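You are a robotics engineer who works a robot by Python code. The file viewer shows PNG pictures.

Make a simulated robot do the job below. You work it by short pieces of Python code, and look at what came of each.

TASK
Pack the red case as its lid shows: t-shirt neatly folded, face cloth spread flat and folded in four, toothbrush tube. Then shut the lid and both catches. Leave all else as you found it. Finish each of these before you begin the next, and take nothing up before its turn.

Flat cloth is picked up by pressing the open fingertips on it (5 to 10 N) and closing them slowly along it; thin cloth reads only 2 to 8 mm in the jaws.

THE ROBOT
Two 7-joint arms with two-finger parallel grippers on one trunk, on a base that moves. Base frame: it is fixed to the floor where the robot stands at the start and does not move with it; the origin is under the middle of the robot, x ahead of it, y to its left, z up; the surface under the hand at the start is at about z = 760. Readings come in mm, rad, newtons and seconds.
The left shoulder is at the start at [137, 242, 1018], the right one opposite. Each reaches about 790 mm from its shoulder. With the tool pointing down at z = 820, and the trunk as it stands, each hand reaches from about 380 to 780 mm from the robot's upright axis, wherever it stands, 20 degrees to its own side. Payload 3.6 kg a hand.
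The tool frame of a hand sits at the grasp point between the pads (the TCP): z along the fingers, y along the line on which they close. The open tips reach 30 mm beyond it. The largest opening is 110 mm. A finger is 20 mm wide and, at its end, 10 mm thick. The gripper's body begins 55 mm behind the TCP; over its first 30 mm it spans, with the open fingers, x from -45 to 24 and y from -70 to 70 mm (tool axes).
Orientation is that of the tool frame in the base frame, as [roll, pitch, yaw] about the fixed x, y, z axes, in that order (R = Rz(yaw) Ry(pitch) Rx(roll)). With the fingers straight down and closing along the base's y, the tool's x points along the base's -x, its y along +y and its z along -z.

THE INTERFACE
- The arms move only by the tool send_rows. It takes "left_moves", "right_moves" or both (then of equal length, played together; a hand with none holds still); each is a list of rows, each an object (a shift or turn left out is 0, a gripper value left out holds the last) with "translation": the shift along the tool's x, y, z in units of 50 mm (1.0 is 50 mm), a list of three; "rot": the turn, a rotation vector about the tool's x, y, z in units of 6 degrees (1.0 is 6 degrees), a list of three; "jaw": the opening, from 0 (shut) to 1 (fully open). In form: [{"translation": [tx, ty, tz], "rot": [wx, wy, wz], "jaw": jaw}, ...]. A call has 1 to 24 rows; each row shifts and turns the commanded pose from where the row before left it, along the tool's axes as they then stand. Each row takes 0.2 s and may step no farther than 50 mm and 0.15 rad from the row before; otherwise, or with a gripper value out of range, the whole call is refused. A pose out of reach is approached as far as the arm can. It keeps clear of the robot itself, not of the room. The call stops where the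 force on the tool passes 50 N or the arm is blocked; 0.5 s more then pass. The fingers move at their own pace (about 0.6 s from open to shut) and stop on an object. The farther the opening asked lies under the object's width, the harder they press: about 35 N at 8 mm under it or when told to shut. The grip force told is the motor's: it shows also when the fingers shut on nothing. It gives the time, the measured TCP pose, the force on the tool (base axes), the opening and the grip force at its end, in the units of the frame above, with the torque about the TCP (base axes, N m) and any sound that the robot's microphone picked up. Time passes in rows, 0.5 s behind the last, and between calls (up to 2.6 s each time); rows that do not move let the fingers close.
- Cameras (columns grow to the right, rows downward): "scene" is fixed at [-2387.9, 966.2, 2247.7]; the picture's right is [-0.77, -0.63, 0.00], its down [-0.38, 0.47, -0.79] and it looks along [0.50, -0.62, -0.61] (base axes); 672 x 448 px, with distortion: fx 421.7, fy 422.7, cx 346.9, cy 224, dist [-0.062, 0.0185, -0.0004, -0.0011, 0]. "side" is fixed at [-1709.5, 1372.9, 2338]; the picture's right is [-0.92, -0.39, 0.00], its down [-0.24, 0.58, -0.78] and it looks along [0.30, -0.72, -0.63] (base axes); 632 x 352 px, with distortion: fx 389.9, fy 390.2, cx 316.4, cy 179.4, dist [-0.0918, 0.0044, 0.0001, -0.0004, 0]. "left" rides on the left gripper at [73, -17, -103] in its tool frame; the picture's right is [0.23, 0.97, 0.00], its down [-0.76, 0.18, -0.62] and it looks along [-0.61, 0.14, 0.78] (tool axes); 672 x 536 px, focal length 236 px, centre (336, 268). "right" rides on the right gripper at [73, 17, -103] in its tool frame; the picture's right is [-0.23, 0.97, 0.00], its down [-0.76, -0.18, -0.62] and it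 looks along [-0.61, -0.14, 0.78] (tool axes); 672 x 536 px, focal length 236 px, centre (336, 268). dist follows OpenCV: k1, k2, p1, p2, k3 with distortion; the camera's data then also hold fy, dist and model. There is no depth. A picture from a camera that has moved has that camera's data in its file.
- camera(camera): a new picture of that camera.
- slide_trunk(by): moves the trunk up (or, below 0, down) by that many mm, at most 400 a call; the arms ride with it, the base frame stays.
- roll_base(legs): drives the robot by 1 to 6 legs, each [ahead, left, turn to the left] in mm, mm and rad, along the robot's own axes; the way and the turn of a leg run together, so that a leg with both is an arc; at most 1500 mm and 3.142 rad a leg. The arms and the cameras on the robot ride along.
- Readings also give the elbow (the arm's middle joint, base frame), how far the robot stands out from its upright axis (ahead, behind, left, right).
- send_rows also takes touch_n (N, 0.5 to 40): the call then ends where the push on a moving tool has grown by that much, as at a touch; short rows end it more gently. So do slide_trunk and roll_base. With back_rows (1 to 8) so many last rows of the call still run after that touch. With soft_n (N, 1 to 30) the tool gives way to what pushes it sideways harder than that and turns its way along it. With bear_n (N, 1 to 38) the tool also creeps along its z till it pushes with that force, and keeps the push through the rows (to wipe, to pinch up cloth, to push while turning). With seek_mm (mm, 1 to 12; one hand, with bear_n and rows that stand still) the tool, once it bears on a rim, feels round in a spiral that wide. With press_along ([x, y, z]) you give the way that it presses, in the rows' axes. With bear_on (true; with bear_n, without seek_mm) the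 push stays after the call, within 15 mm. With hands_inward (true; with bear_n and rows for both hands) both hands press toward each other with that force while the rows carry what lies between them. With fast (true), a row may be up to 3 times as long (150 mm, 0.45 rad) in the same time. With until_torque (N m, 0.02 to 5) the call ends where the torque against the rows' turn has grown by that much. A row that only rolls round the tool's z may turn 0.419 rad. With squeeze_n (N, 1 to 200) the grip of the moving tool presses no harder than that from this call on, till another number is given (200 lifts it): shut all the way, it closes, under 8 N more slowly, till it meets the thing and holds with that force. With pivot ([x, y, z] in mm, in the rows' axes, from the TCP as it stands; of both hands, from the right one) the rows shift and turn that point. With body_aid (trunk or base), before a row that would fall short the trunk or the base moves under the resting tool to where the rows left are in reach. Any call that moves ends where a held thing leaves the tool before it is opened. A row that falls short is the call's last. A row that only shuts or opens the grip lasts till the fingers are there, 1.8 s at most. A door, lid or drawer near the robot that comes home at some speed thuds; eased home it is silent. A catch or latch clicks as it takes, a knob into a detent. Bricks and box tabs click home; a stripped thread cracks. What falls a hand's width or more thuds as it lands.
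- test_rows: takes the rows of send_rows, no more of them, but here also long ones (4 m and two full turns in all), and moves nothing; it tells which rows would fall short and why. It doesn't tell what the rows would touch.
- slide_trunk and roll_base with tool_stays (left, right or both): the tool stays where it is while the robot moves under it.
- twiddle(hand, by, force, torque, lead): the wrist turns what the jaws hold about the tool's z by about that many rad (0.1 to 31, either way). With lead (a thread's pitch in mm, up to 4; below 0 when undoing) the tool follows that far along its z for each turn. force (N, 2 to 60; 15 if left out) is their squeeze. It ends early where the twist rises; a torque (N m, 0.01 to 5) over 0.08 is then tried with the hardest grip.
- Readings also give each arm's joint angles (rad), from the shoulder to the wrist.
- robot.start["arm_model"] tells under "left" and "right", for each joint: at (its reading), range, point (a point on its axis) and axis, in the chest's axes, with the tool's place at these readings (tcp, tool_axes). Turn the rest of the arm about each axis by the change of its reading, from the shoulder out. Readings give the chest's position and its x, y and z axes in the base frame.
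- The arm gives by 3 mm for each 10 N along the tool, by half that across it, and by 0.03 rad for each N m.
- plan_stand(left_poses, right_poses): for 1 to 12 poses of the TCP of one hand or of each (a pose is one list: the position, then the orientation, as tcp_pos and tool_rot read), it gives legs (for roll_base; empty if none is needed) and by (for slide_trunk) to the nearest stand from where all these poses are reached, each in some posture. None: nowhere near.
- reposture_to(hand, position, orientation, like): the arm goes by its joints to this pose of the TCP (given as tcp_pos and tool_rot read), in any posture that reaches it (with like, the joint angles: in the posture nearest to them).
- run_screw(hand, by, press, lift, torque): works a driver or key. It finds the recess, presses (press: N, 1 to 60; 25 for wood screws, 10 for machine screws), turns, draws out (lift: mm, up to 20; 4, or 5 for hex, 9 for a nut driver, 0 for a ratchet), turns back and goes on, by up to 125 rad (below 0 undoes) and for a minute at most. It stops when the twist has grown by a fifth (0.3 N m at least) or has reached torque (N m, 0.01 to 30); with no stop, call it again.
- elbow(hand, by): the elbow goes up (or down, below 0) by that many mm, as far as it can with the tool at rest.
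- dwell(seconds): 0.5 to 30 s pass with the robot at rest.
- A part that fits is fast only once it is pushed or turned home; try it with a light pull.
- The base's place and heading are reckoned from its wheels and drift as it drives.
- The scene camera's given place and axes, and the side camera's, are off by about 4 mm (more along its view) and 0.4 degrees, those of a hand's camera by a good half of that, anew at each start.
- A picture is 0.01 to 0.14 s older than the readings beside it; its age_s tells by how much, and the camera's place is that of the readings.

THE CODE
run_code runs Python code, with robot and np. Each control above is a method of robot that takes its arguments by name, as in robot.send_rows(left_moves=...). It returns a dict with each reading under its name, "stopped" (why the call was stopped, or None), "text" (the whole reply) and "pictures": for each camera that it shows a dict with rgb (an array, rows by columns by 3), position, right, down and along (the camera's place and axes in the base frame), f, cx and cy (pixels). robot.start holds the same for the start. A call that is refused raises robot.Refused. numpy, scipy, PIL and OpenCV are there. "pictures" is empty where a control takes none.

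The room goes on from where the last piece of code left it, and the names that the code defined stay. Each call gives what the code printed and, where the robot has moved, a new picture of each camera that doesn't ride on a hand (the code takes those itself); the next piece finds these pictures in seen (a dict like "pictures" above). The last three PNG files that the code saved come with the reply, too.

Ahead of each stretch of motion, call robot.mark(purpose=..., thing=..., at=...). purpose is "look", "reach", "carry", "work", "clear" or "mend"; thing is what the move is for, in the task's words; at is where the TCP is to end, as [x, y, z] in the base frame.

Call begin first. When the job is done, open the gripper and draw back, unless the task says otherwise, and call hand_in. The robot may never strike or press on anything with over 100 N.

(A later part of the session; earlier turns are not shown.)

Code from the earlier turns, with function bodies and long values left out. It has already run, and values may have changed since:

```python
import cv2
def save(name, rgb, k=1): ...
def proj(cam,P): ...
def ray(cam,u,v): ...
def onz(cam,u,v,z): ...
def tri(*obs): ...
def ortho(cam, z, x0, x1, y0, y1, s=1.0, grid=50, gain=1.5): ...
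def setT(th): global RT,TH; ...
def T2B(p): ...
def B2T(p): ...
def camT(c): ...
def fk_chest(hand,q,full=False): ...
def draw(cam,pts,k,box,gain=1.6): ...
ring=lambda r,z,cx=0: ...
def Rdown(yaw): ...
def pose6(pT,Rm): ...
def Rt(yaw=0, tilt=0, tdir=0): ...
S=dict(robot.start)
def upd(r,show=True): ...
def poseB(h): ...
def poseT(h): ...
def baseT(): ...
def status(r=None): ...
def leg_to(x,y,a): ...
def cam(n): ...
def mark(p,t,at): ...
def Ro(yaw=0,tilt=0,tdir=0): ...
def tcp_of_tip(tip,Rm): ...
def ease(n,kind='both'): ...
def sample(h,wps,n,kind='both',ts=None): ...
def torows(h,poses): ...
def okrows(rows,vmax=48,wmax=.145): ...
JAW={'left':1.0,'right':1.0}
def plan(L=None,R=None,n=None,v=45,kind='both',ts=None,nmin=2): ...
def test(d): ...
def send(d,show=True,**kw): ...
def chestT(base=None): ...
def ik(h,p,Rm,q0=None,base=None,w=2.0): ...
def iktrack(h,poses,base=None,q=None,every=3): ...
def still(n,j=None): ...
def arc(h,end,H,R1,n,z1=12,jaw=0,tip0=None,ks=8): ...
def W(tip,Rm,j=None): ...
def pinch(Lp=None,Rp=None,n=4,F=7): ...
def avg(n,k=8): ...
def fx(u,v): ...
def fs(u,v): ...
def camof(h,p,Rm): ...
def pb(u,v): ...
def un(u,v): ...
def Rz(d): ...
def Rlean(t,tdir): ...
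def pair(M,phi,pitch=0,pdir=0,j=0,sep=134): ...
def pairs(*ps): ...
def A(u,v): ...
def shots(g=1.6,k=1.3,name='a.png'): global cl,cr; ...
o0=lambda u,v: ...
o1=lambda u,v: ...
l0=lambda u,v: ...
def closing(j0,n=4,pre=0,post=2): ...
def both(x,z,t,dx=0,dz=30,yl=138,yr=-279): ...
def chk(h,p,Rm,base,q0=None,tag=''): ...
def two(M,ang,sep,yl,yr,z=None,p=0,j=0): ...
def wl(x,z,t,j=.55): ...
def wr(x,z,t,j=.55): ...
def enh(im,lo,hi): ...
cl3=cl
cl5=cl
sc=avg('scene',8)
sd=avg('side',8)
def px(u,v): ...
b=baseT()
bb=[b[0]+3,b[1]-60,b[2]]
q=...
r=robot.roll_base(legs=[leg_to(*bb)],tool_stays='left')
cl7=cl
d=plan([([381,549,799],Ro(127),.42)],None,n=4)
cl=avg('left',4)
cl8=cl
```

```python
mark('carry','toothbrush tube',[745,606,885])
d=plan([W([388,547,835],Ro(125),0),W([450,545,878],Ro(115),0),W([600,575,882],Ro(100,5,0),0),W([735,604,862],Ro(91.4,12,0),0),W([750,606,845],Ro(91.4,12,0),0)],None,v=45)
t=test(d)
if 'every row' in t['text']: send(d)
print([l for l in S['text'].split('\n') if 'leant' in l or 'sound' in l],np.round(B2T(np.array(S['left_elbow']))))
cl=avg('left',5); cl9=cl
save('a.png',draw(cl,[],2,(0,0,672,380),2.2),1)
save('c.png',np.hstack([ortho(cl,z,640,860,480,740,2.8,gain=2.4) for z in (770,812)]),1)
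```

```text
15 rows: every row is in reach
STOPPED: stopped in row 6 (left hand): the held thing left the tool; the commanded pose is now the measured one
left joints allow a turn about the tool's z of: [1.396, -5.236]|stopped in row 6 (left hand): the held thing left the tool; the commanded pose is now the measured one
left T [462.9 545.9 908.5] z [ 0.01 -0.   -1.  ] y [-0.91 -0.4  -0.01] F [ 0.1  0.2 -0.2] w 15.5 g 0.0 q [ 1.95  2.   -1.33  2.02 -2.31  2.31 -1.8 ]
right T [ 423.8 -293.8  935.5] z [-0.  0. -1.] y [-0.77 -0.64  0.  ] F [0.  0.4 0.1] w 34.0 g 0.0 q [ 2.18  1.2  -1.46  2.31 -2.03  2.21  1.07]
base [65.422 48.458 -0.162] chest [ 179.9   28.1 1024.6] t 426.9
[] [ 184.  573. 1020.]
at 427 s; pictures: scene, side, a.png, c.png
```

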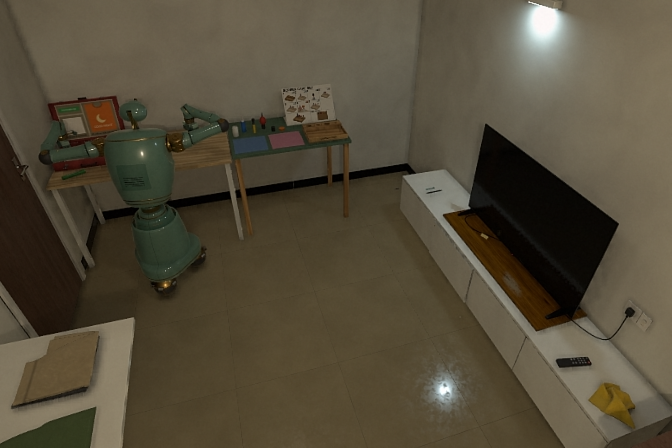

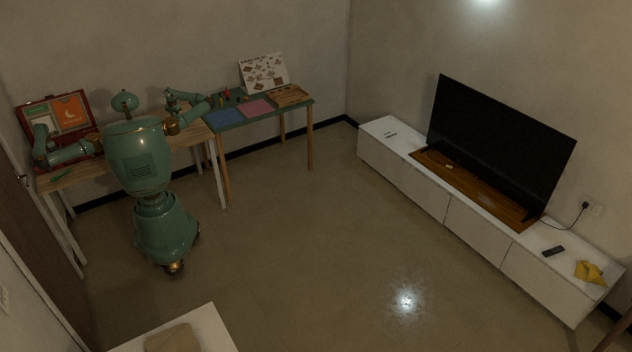

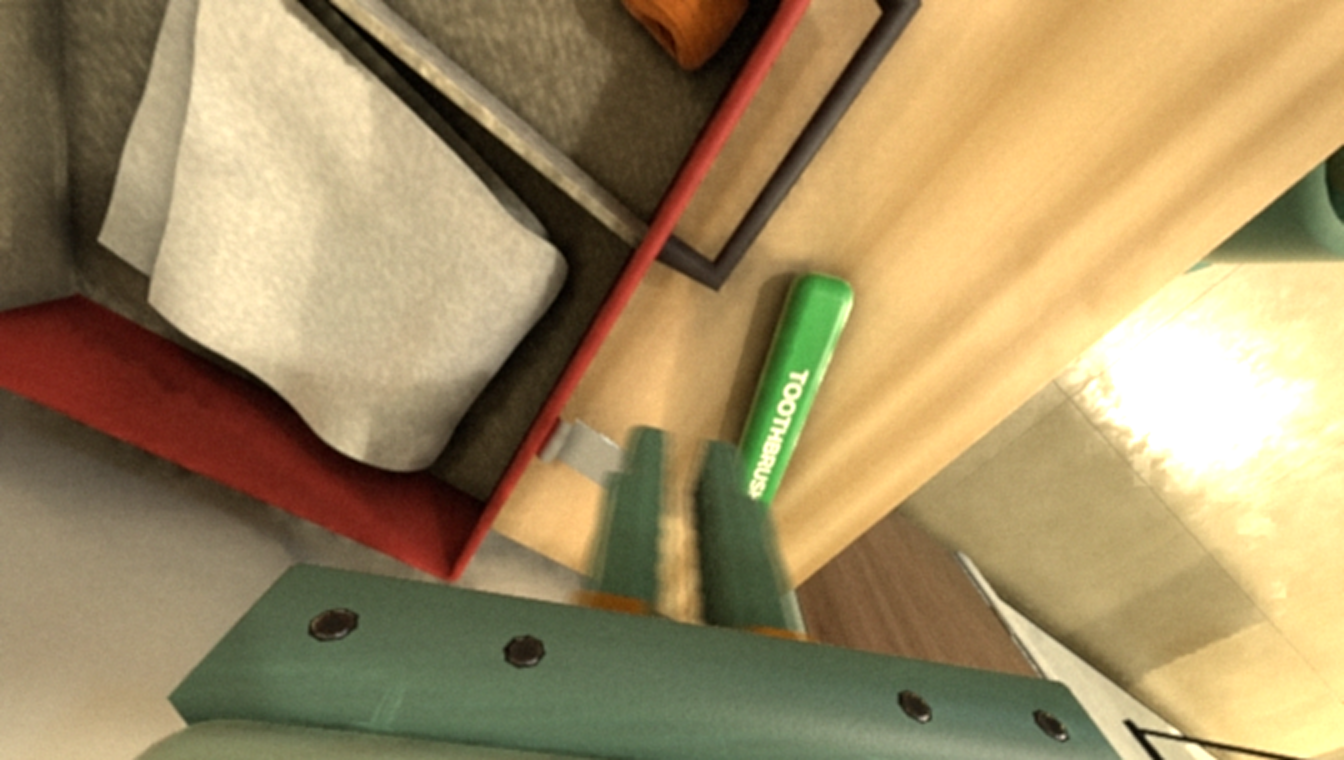

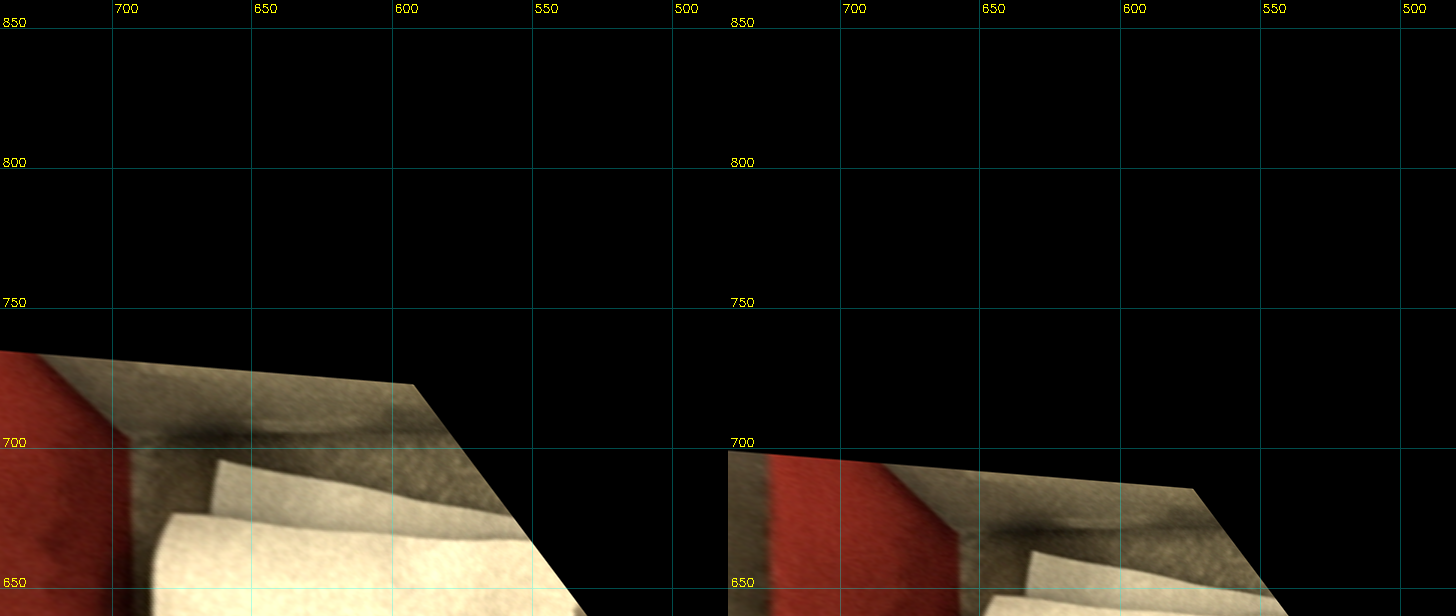

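```python
print(S['text'])
cl=avg('left',5); cl9=cl
save('c.png',np.hstack([ortho(c_,785,290,500,440,660,3,gain=1.8) for c_ in (cl7,cl8,cl9)]),1)
save('a.png',draw(cl8,[],6,(270,150,430,320),1.8),1)
# text height by triangulation between views
def txtc(c_):
    im=c_['rgb'].astype(float); g=(im[...,1]>1.25*im[...,0])&(im[...,1]>1.25*im[...,2])&(im[...,1]>45)
    n,lab,st,ce=cv2.connectedComponentsWithStats(cv2.morphologyEx(g.astype(np.uint8),cv2.MORPH_CLOSE,np.ones((9,9))))
    return [(st[i].tolist()) for i in range(1,n) if st[i,4]>300]
for c_ in (cl5,cl7,cl8,cl9): print(np.round(c_['position']),txtc(c_))
```

```text
time: 426.9
left_tcp_pos: [687.3, 199.7, 908.5]
left_tool_rot: [-3.135, -0.003, -1.74]
left_wrist_force: [0.2, 0.1, -0.2]
left_moment: [0.01, 0.01, -0.01]
left_gripper_width: 15.5
left_finger_force: 0.0
left_joint angles: [1.953, 1.998, -1.33, 2.021, -2.311, 2.309, -1.803]
left_elbow: [469.2, 376.0, 1020.0]
right_tcp_pos: [191.2, -478.9, 935.5]
right_tool_rot: [-3.142, 0.002, -1.457]
right_wrist_force: [0.2, 0.3, 0.1]
right_moment: [-0.05, 0.02, 0.01]
right_gripper_width: 34.0
right_finger_force: 0.0
right_joint angles: [2.176, 1.201, -1.456, 2.309, -2.03, 2.213, 1.072]
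right_elbow: [-78.1, -562.1, 1058.9]
left joints allow a turn about the tool's z of: [1.396, -5.236]
trunk travel left (down, up): [-138.0, 625.0]
robot x, y, heading: [81.3, 4.3, -0.747]
stands out: [480.0, 310.0, 620.0, 580.0]
chest position: [165.5, -75.9, 1024.6]
chest axes: [[0.6923, -0.6427, -0.328], [0.6804, 0.7329, -0.0001], [0.2405, -0.2231, 0.9447]]
stopped in row 6 (left hand): the held thing left the tool; the commanded pose is now the measured one
[ 634.  553. 1009.] [[564, 81, 82, 166, 3187], [246, 210, 49, 74, 767], [407, 260, 21, 40, 383], [135, 333, 332, 63, 5285], [406, 446, 28, 30, 497]]
[439. 501. 955.] [[310, 78, 75, 201, 6716], [407, 449, 26, 29, 481]]
[439. 501. 903.] [[329, 83, 78, 151, 7096], [309, 253, 45, 58, 1415], [406, 450, 26, 27, 404]]
[ 508.  486. 1013.] [[360, 137, 66, 132, 2933], [144, 336, 250, 50, 2845], [407, 448, 26, 30, 511]]
at 427 s; pictures: c.png, a.png
```

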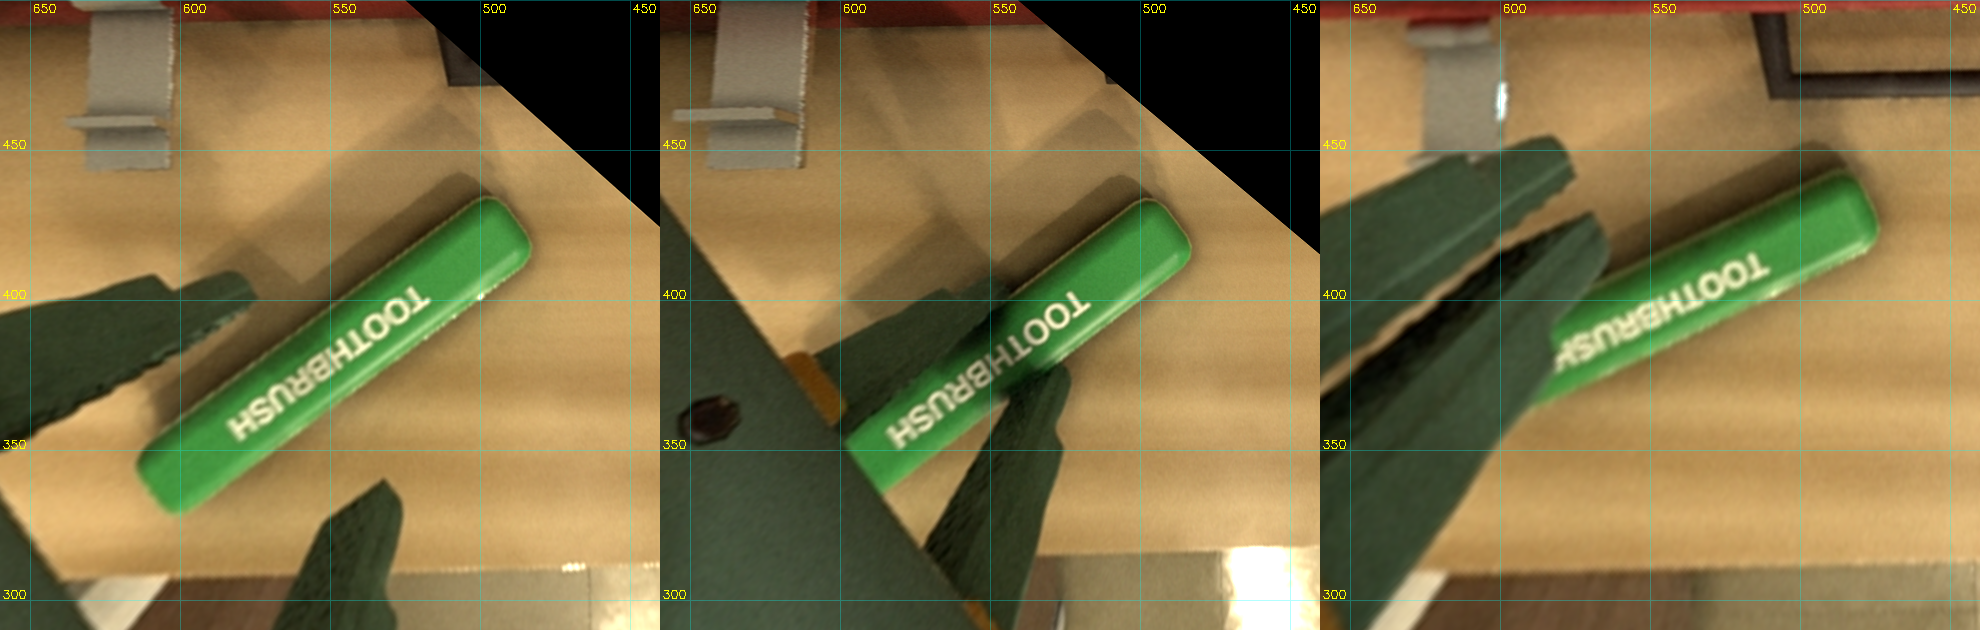

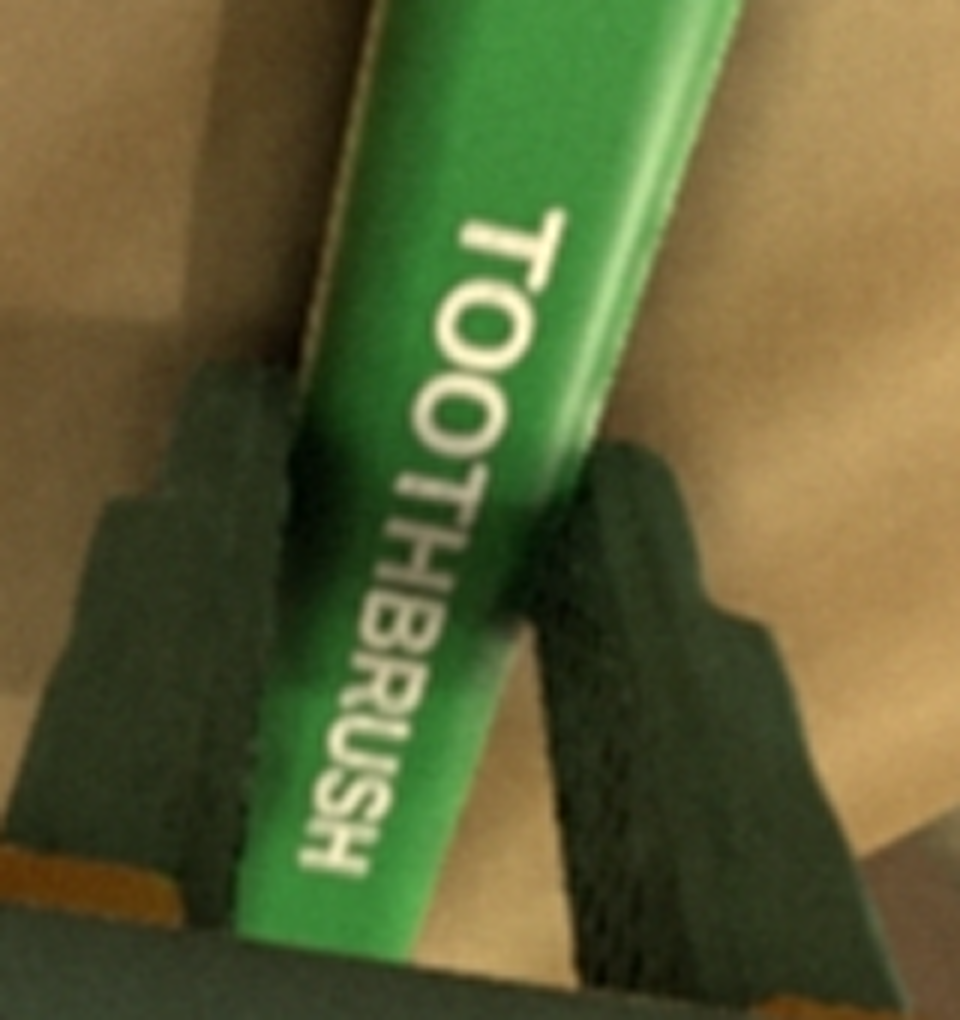

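```python
mark('mend','toothbrush tube (slipped from the fingers)',[399,544,796])
JAW['left']=.15
d=plan([([415,545,885],Ro(113),.42),([399,544,835],Ro(113),.42)],None,n=5); test(d); send(d)
cl=avg('left',4); cl10=cl
im=ortho(cl,783,300,500,440,660,3.5,gain=1.8)
cv2.circle(im,(int((660-544)*3.5),int((500-399)*3.5)),4,(255,0,0),-1)
save('c.png',im,1)
```

```text
5 rows: every row is in reach
left joints allow a turn about the tool's z of: [1.396, -5.061]
left T [398.8 543.6 834.7] z [ 0.  0. -1.] y [-0.92 -0.39 -0.  ] F [-0.3 -0.2  0. ] w 46.2 g 0.1 q [ 2.06  2.25 -1.61  2.21 -2.32  2.09 -1.76]
right T [ 423.8 -293.9  935.6] z [-0.  0. -1.] y [-0.77 -0.64  0.  ] F [0.  0.5 0. ] w 34.0 g 0.0 q [ 2.18  1.2  -1.46  2.31 -2.03  2.22  1.07]
base [65.477 48.375 -0.162] chest [ 180.2   27.9 1024.2] t 428.9
at 429 s; pictures: scene, side, c.png
```

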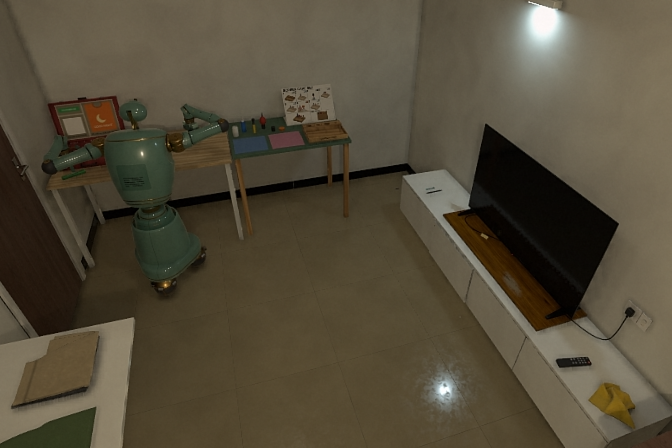

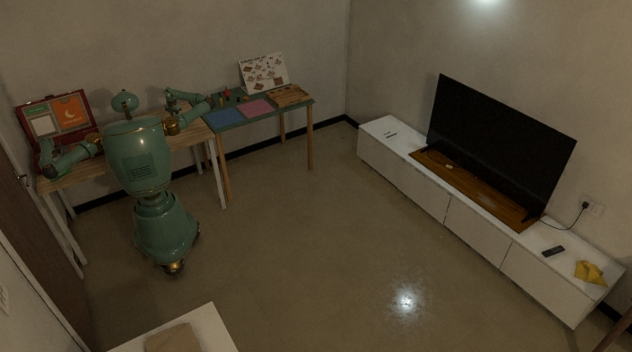

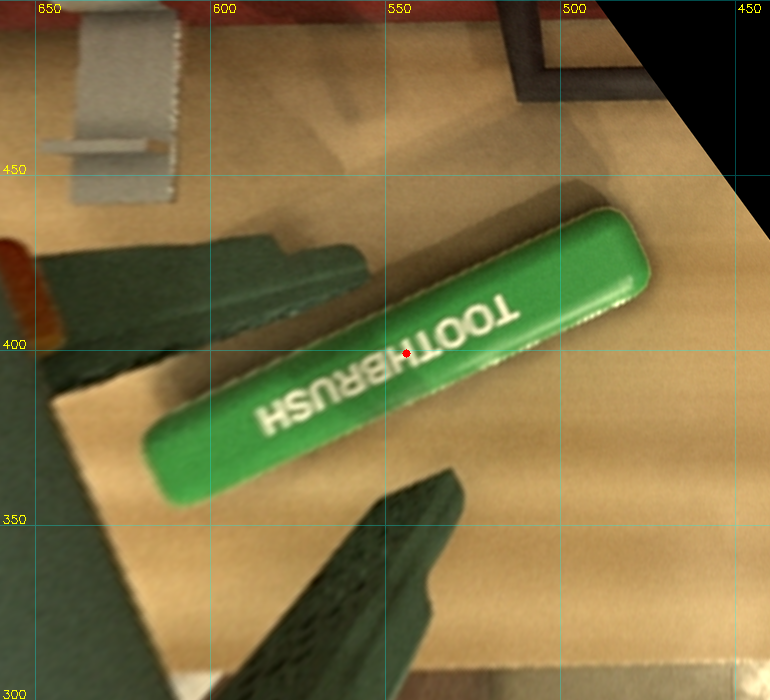

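```python
d=plan([([398.5,546.5,795.5],Ro(115.4),.42)],None,n=4); send(d)
send({'left_moves':still(4,0)},squeeze_n=20)
mark('carry','toothbrush tube',[400,546,835])
d=plan([([400,546,830],Ro(115),0)],None,n=3); send(d)
cl=avg('left',4)
save('a.png',draw(cl,[],2,(0,0,672,380),1.6),1)
```

```text
left joints allow a turn about the tool's z of: [1.571, -5.061]
left T [399.  546.9 795.9] z [-0. -0. -1.] y [-0.9  -0.43  0.  ] F [ 0.1 -0.1  0.1] w 46.2 g 0.0 q [ 2.12  2.26 -1.76  2.19 -2.35  1.99 -1.69]
right T [ 423.9 -293.8  935.5] z [-0.  0. -1.] y [-0.77 -0.64  0.  ] F [0.1 0.6 0.1] w 34.0 g 0.0 q [ 2.18  1.2  -1.45  2.31 -2.03  2.22  1.07]
base [65.477 48.375 -0.162] chest [ 180.6   27.8 1024. ] t 430.0
left joints allow a turn about the tool's z of: [1.571, -5.061]
left T [399.4 546.9 796.1] z [-0. -0. -1.] y [-0.9  -0.43  0.  ] F [-0.3  0.3  1.5] w 27.0 g 20.4 q [ 2.12  2.26 -1.76  2.19 -2.35  1.99 -1.69]
right T [ 423.9 -294.   935.3] z [-0.  0. -1.] y [-0.77 -0.64  0.  ] F [0.2 0.6 0.2] w 34.0 g 0.0 q [ 2.18  1.2  -1.46  2.31 -2.03  2.22  1.07]
base [65.422 48.458 -0.162] chest [ 180.6   27.7 1024. ] t 431.8
left joints allow a turn about the tool's z of: [1.396, -5.061]
left T [399.8 546.2 829.5] z [ 0. -0. -1.] y [-0.9  -0.43 -0.  ] F [ 0.2  0.5 -0.5] w 27.0 g 20.1 q [ 2.08  2.26 -1.63  2.2  -2.32  2.08 -1.73]
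right T [ 424.2 -293.9  935.2] z [-0.  0. -1.] y [-0.77 -0.64  0.  ] F [0.2 0.5 0.2] w 34.0 g 0.1 q [ 2.18  1.2  -1.46  2.31 -2.03  2.21  1.07]
base [65.477 48.375 -0.162] chest [ 180.6   27.9 1024.5] t 432.9
at 433 s; pictures: scene, side, a.png
```

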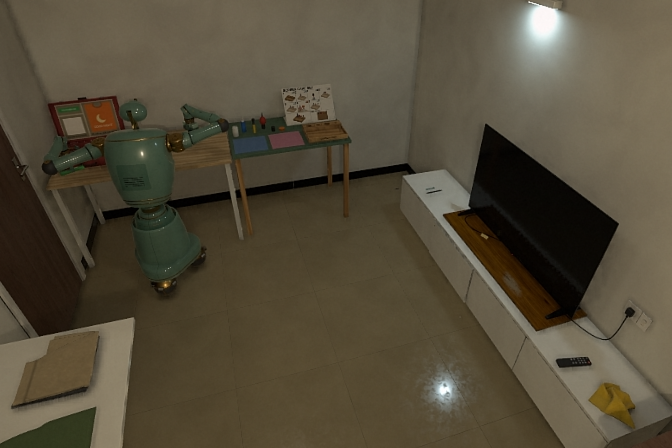

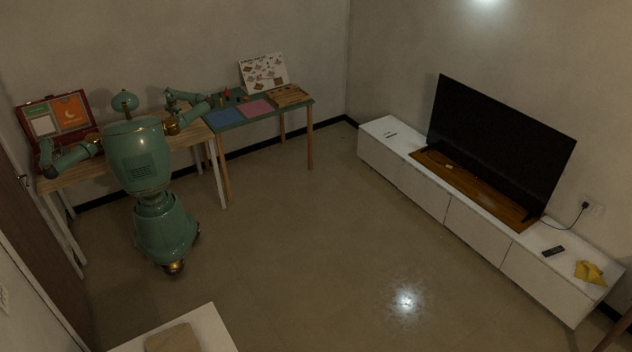

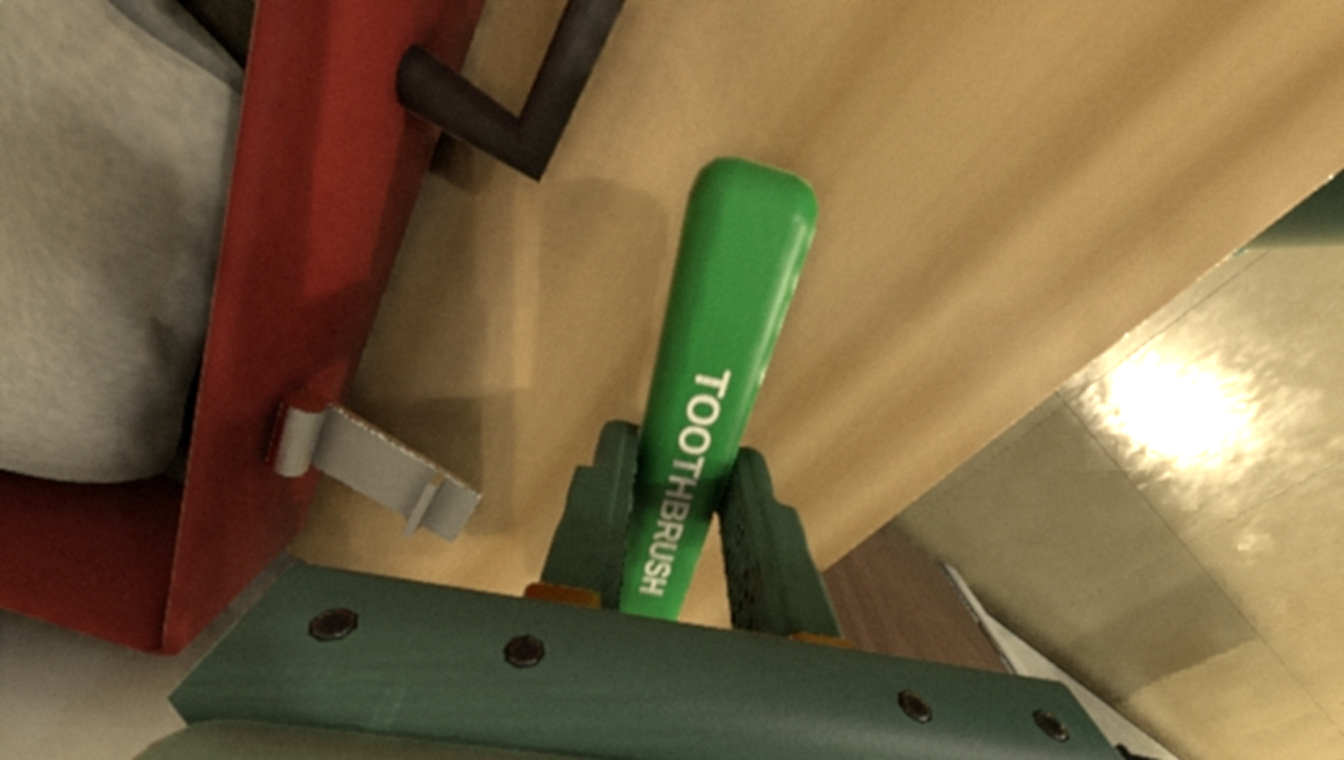

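```python
mark('carry','toothbrush tube',[745,606,875])
d=plan([W([408,546,845],Ro(113),0),W([465,548,876],Ro(108),0),W([600,575,880],Ro(98,5,0),0),W([735,604,862],Ro(91.4,12,0),0),W([750,606,845],Ro(91.4,12,0),0)],None,v=38)
t=test(d)
if 'every row' in t['text']: send(d)
print([l for l in S['text'].split('\n') if 'leant' in l or 'sound' in l],np.round(B2T(np.array(S['left_elbow']))))
cl=avg('left',5); cl11=cl
save('a.png',draw(cl,[],2,(0,0,672,380),2.2),1)
save('c.png',np.hstack([ortho(cl,z,640,860,480,740,2.8,gain=2.4) for z in (770,812)]),1)
```

```text
15 rows: every row is in reach
left joints allow a turn about the tool's z of: [0.698, -5.411]
left T [744.1 604.4 874.5] z [ 0.21  0.   -0.98] y [-0.98 -0.02 -0.21] F [ 0.4  0.8 -0.6] w 27.0 g 20.6 q [ 1.85  1.14 -1.26  0.75 -2.32  1.86 -2.38]
right T [ 424.  -293.9  935.4] z [-0.  0. -1.] y [-0.77 -0.64  0.  ] F [0.1 0.4 0. ] w 34.0 g 0.0 q [ 2.17  1.2  -1.46  2.31 -2.03  2.21  1.07]
base [65.477 48.375 -0.162] chest [ 180.    28.2 1025.3] t 436.3
[] [ 434.  507. 1020.]
at 436 s; pictures: scene, side, a.png, c.png
```

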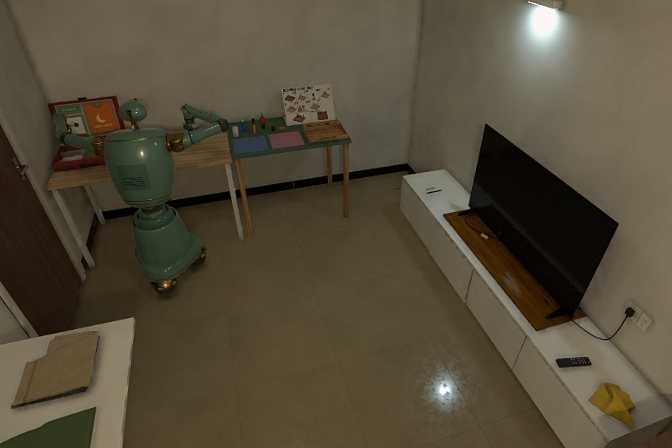

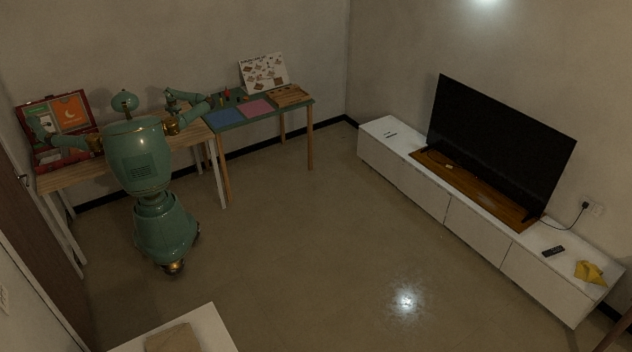

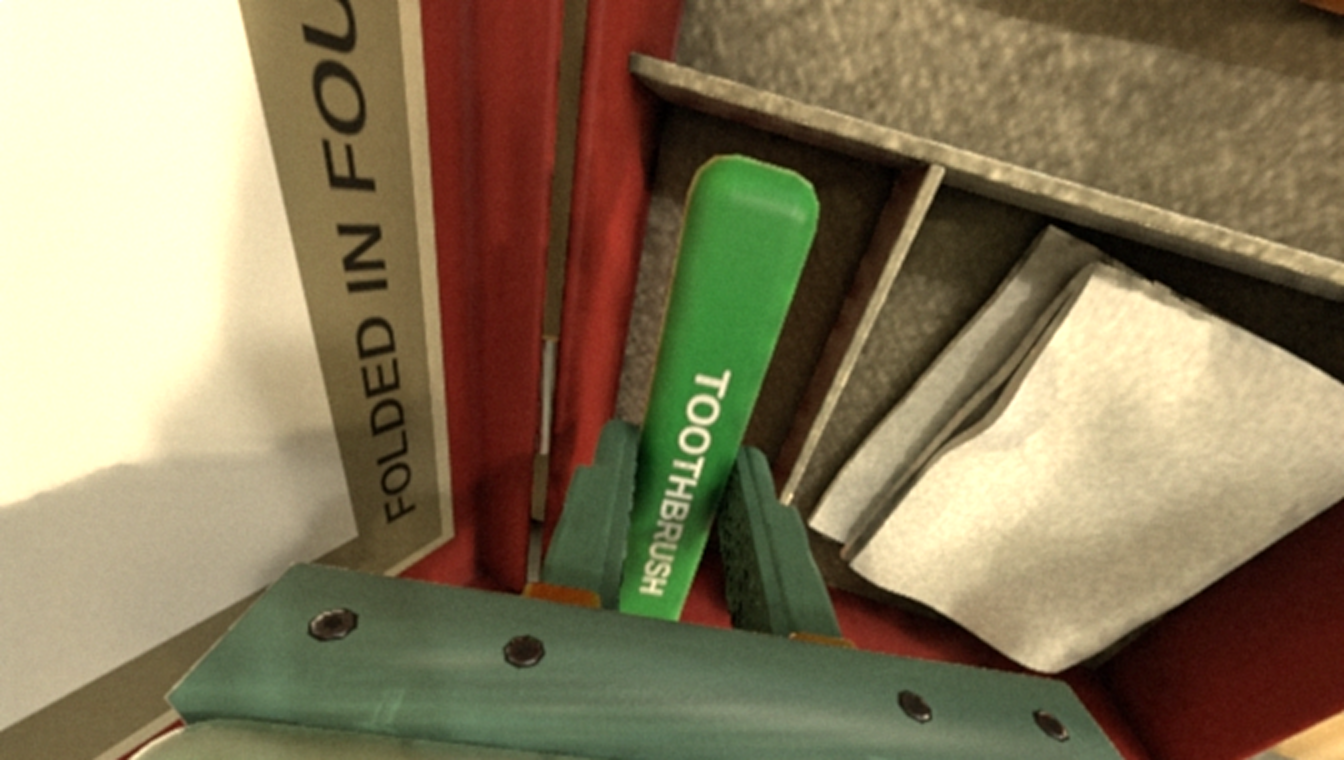

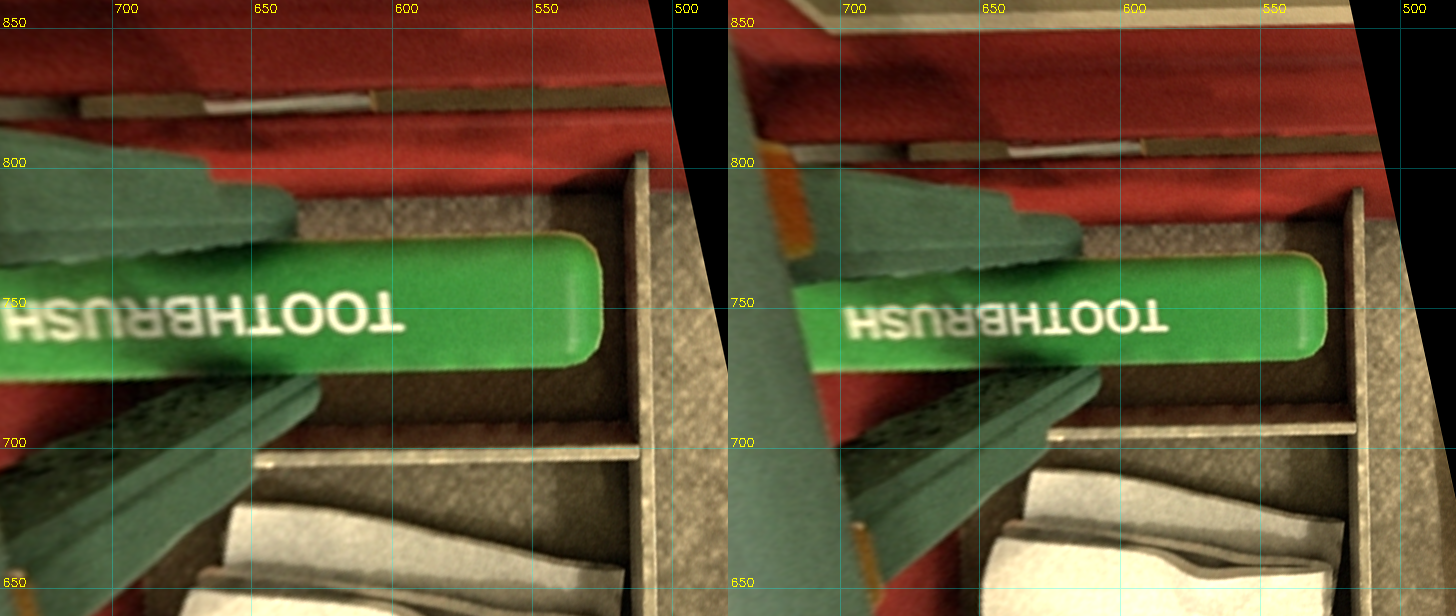

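```python
status()
shots(1.3,3,'a.png')
print(S['text'])
```

```text
left T [744.1 604.4 874.5] z [ 0.21  0.   -0.98] y [-0.98 -0.02 -0.21] F [ 0.4  0.8 -0.6] w 27.0 g 20.6 q [ 1.85  1.14 -1.26  0.75 -2.32  1.86 -2.38]
right T [ 424.  -293.9  935.4] z [-0.  0. -1.] y [-0.77 -0.64  0.  ] F [0.1 0.4 0. ] w 34.0 g 0.0 q [ 2.17  1.2  -1.46  2.31 -2.03  2.21  1.07]
base [65.477 48.375 -0.162] chest [ 180.    28.2 1025.3] t 436.3
time: 436.3
left_tcp_pos: [954.1, 93.3, 874.5]
left_tool_rot: [-2.934, -0.004, -2.133]
left_wrist_force: [0.8, 0.4, -0.6]
left_moment: [-0.04, 0.08, -0.04]
left_gripper_width: 27.0
left_finger_force: 20.6
left_joint angles: [1.854, 1.143, -1.264, 0.754, -2.318, 1.855, -2.379]
left_elbow: [642.2, 183.1, 1020.0]
right_tcp_pos: [191.4, -479.1, 935.4]
right_tool_rot: [-3.142, 0.002, -1.457]
right_wrist_force: [0.3, 0.3, 0.0]
right_moment: [-0.04, 0.03, 0.0]
right_gripper_width: 34.0
right_finger_force: 0.0
right_joint angles: [2.173, 1.201, -1.457, 2.309, -2.03, 2.21, 1.072]
right_elbow: [-77.9, -562.0, 1060.0]
left joints allow a turn about the tool's z of: [0.698, -5.411]
trunk travel left (down, up): [-138.0, 625.0]
robot x, y, heading: [81.3, 4.2, -0.747]
stands out: [620.0, 310.0, 720.0, 580.0]
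chest position: [165.7, -75.8, 1025.3]
chest axes: [[0.6924, -0.6429, -0.3274], [0.6804, 0.7328, -0.0001], [0.24, -0.2227, 0.9449]]
at 436 s; pictures: none, as the robot has not moved
```

View a.png

```text
The path a.png is not an absolute path, it should start with `/`. Maybe you meant /a.png?
```

View /workdir/runs/start0/a.png

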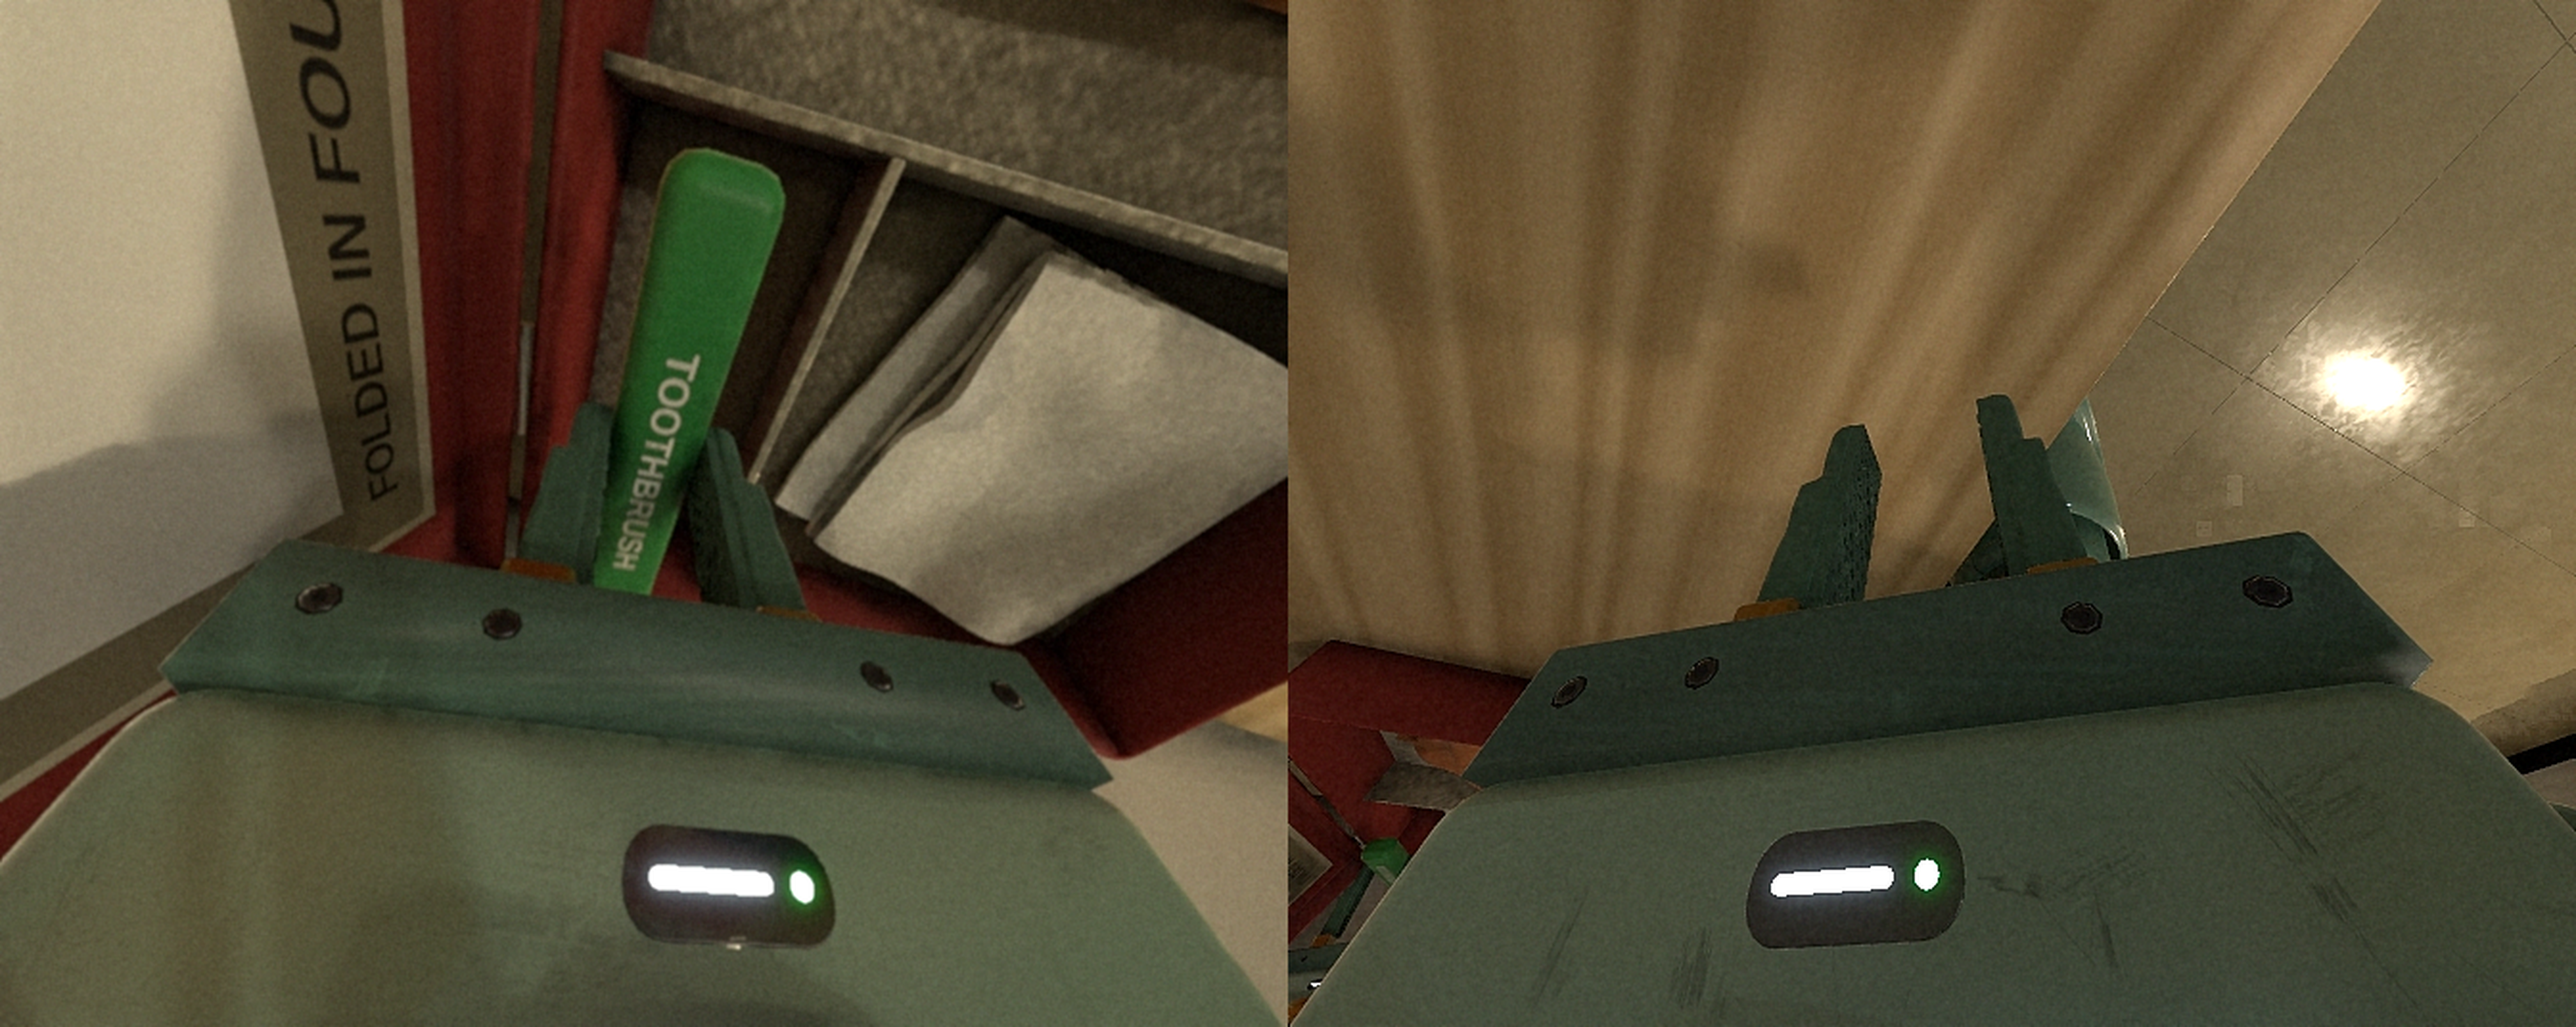

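```python
Rt=Ro(91.4,11,0)
print(JAW)
mark('carry','toothbrush tube',tcp_of_tip([752,606,773],Rt))
d=plan(L=[W([751,606,795],Rt,JAW['left'])],v=20)
test(d)
r=send(d)
if not r['stopped']:
    d=plan(L=[W([752,606,771],Rt,JAW['left'])],v=4)
    r=send(d,touch_n=4)
print(S['text'][-400:])
shots(1.5,1.3)
```

```text
{'left': 0.0, 'right': 0.3}
4 rows: every row is in reach
left joints allow a turn about the tool's z of: [0.698, -5.411]
left T [744.5 606.1 824.9] z [ 0.2   0.   -0.98] y [-0.98 -0.02 -0.2 ] F [-0.3  0.4 -0.7] w 27.0 g 20.8 q [ 1.72  1.14 -1.23  0.74 -2.23  1.73 -2.33]
right T [ 424.2 -294.   935.3] z [-0.  0. -1.] y [-0.77 -0.64  0.  ] F [-0.1  0.4  0.1] w 34.0 g 0.1 q [ 2.17  1.2  -1.46  2.31 -2.03  2.21  1.07]
base [65.477 48.375 -0.162] chest [ 180.1   28.1 1025.3] t 437.5
STOPPED: stopped in row 9 (left hand): the force on the tool changed by as much as was asked; the commanded pose now lies on the row's line, as far along as the tool got
left joints allow a turn about the tool's z of: [0.698, -5.411]|stopped in row 9 (left hand): the force on the tool changed by as much as was asked; the commanded pose now lies on the row's line, as far along as the tool got
left T [747.1 605.9 802.2] z [ 0.19 -0.   -0.98] y [-0.98 -0.02 -0.19] F [ 0.1  0.7 -0.8] w 27.0 g 20.2 q [ 1.67  1.11 -1.22  0.69 -2.2   1.68 -2.33]
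right T [ 424.1 -293.8  935.3] z [-0.  0. -1.] y [-0.77 -0.64  0.  ] F [0.1 0.6 0.2] w 34.0 g 0.1 q [ 2.17  1.2  -1.46  2.31 -2.03  2.21  1.07]
base [65.422 48.458 -0.162] chest [ 180.1   28.2 1025.3] t 440.1
n, up): [-139.0, 624.0]
robot x, y, heading: [81.3, 4.3, -0.747]
stands out: [630.0, 310.0, 720.0, 580.0]
chest position: [165.7, -75.9, 1025.3]
chest axes: [[0.6924, -0.6429, -0.3275], [0.6804, 0.7328, -0.0001], [0.2401, -0.2227, 0.9449]]
stopped in row 9 (left hand): the force on the tool changed by as much as was asked; the commanded pose now lies on the row's line, as far along as the tool got
at 440 s; pictures: scene, side, a.png
```

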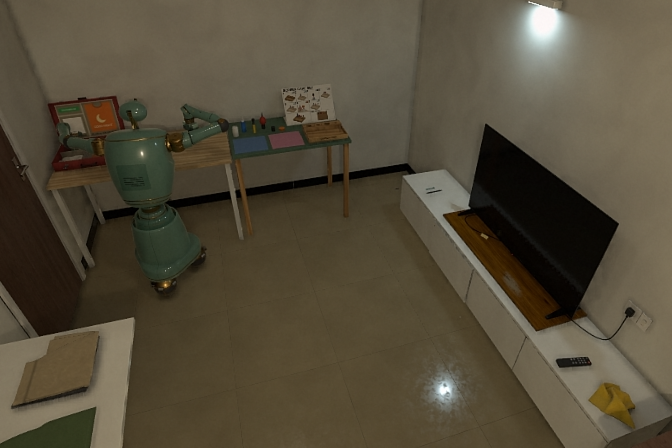

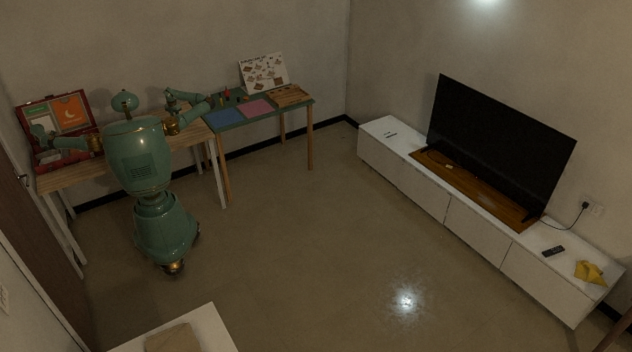

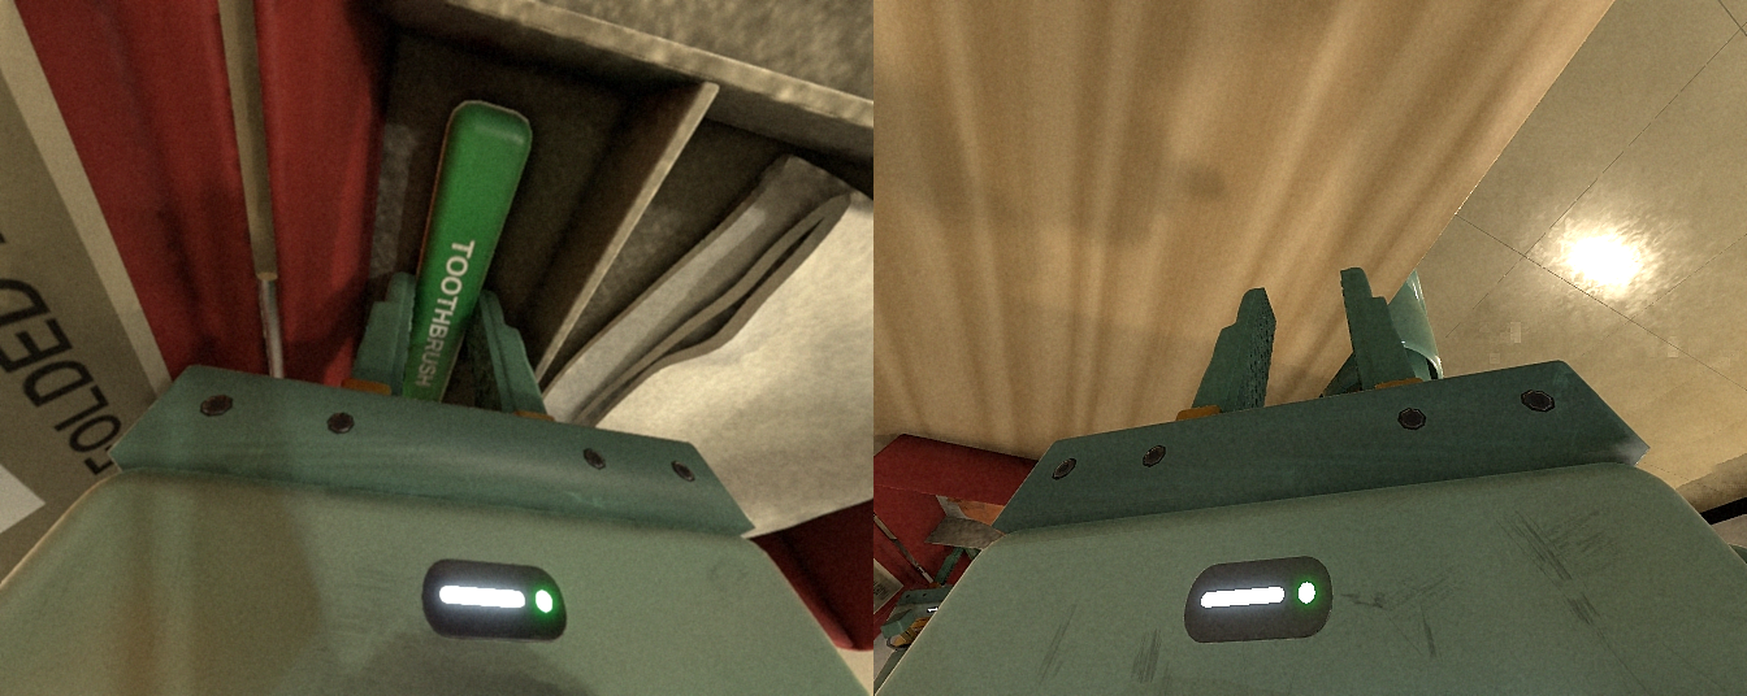

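```python
p,Rm=poseT('left')
mark('clear','toothbrush tube',[725,600,915])
r=send({'left_moves':still(3,.36)},show=False,squeeze_n=200)
d=plan(L=[W([745,606,825],Ro(91.4,11,0),.36),W([731,600,885],Ro(91.4,11,0),.36)],v=30)
test(d); r=send(d)
shots(1.5,1.3)
sc=avg('scene',10); sd=avg('side',10)
a=draw(sc,[],8,(35,85,135,180),1.8); b=draw(sd,[],8,(5,80,105,175),1.8)
save('b.png',np.hstack([a,b]))
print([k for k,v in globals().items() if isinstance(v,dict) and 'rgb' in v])
```

```text
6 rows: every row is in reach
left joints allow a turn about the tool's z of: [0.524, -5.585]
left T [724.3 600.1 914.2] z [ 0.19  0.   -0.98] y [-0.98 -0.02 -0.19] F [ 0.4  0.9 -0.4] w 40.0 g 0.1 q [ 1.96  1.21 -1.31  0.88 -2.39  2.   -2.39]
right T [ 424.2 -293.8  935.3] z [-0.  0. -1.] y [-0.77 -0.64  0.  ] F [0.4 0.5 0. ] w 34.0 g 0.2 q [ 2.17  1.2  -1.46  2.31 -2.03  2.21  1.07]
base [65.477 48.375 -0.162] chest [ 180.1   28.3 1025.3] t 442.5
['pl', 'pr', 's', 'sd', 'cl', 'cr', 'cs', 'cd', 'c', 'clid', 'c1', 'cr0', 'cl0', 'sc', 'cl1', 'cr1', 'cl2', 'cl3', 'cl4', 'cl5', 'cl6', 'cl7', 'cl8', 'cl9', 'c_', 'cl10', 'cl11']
at 442 s; pictures: scene, side, a.png, b.png
```

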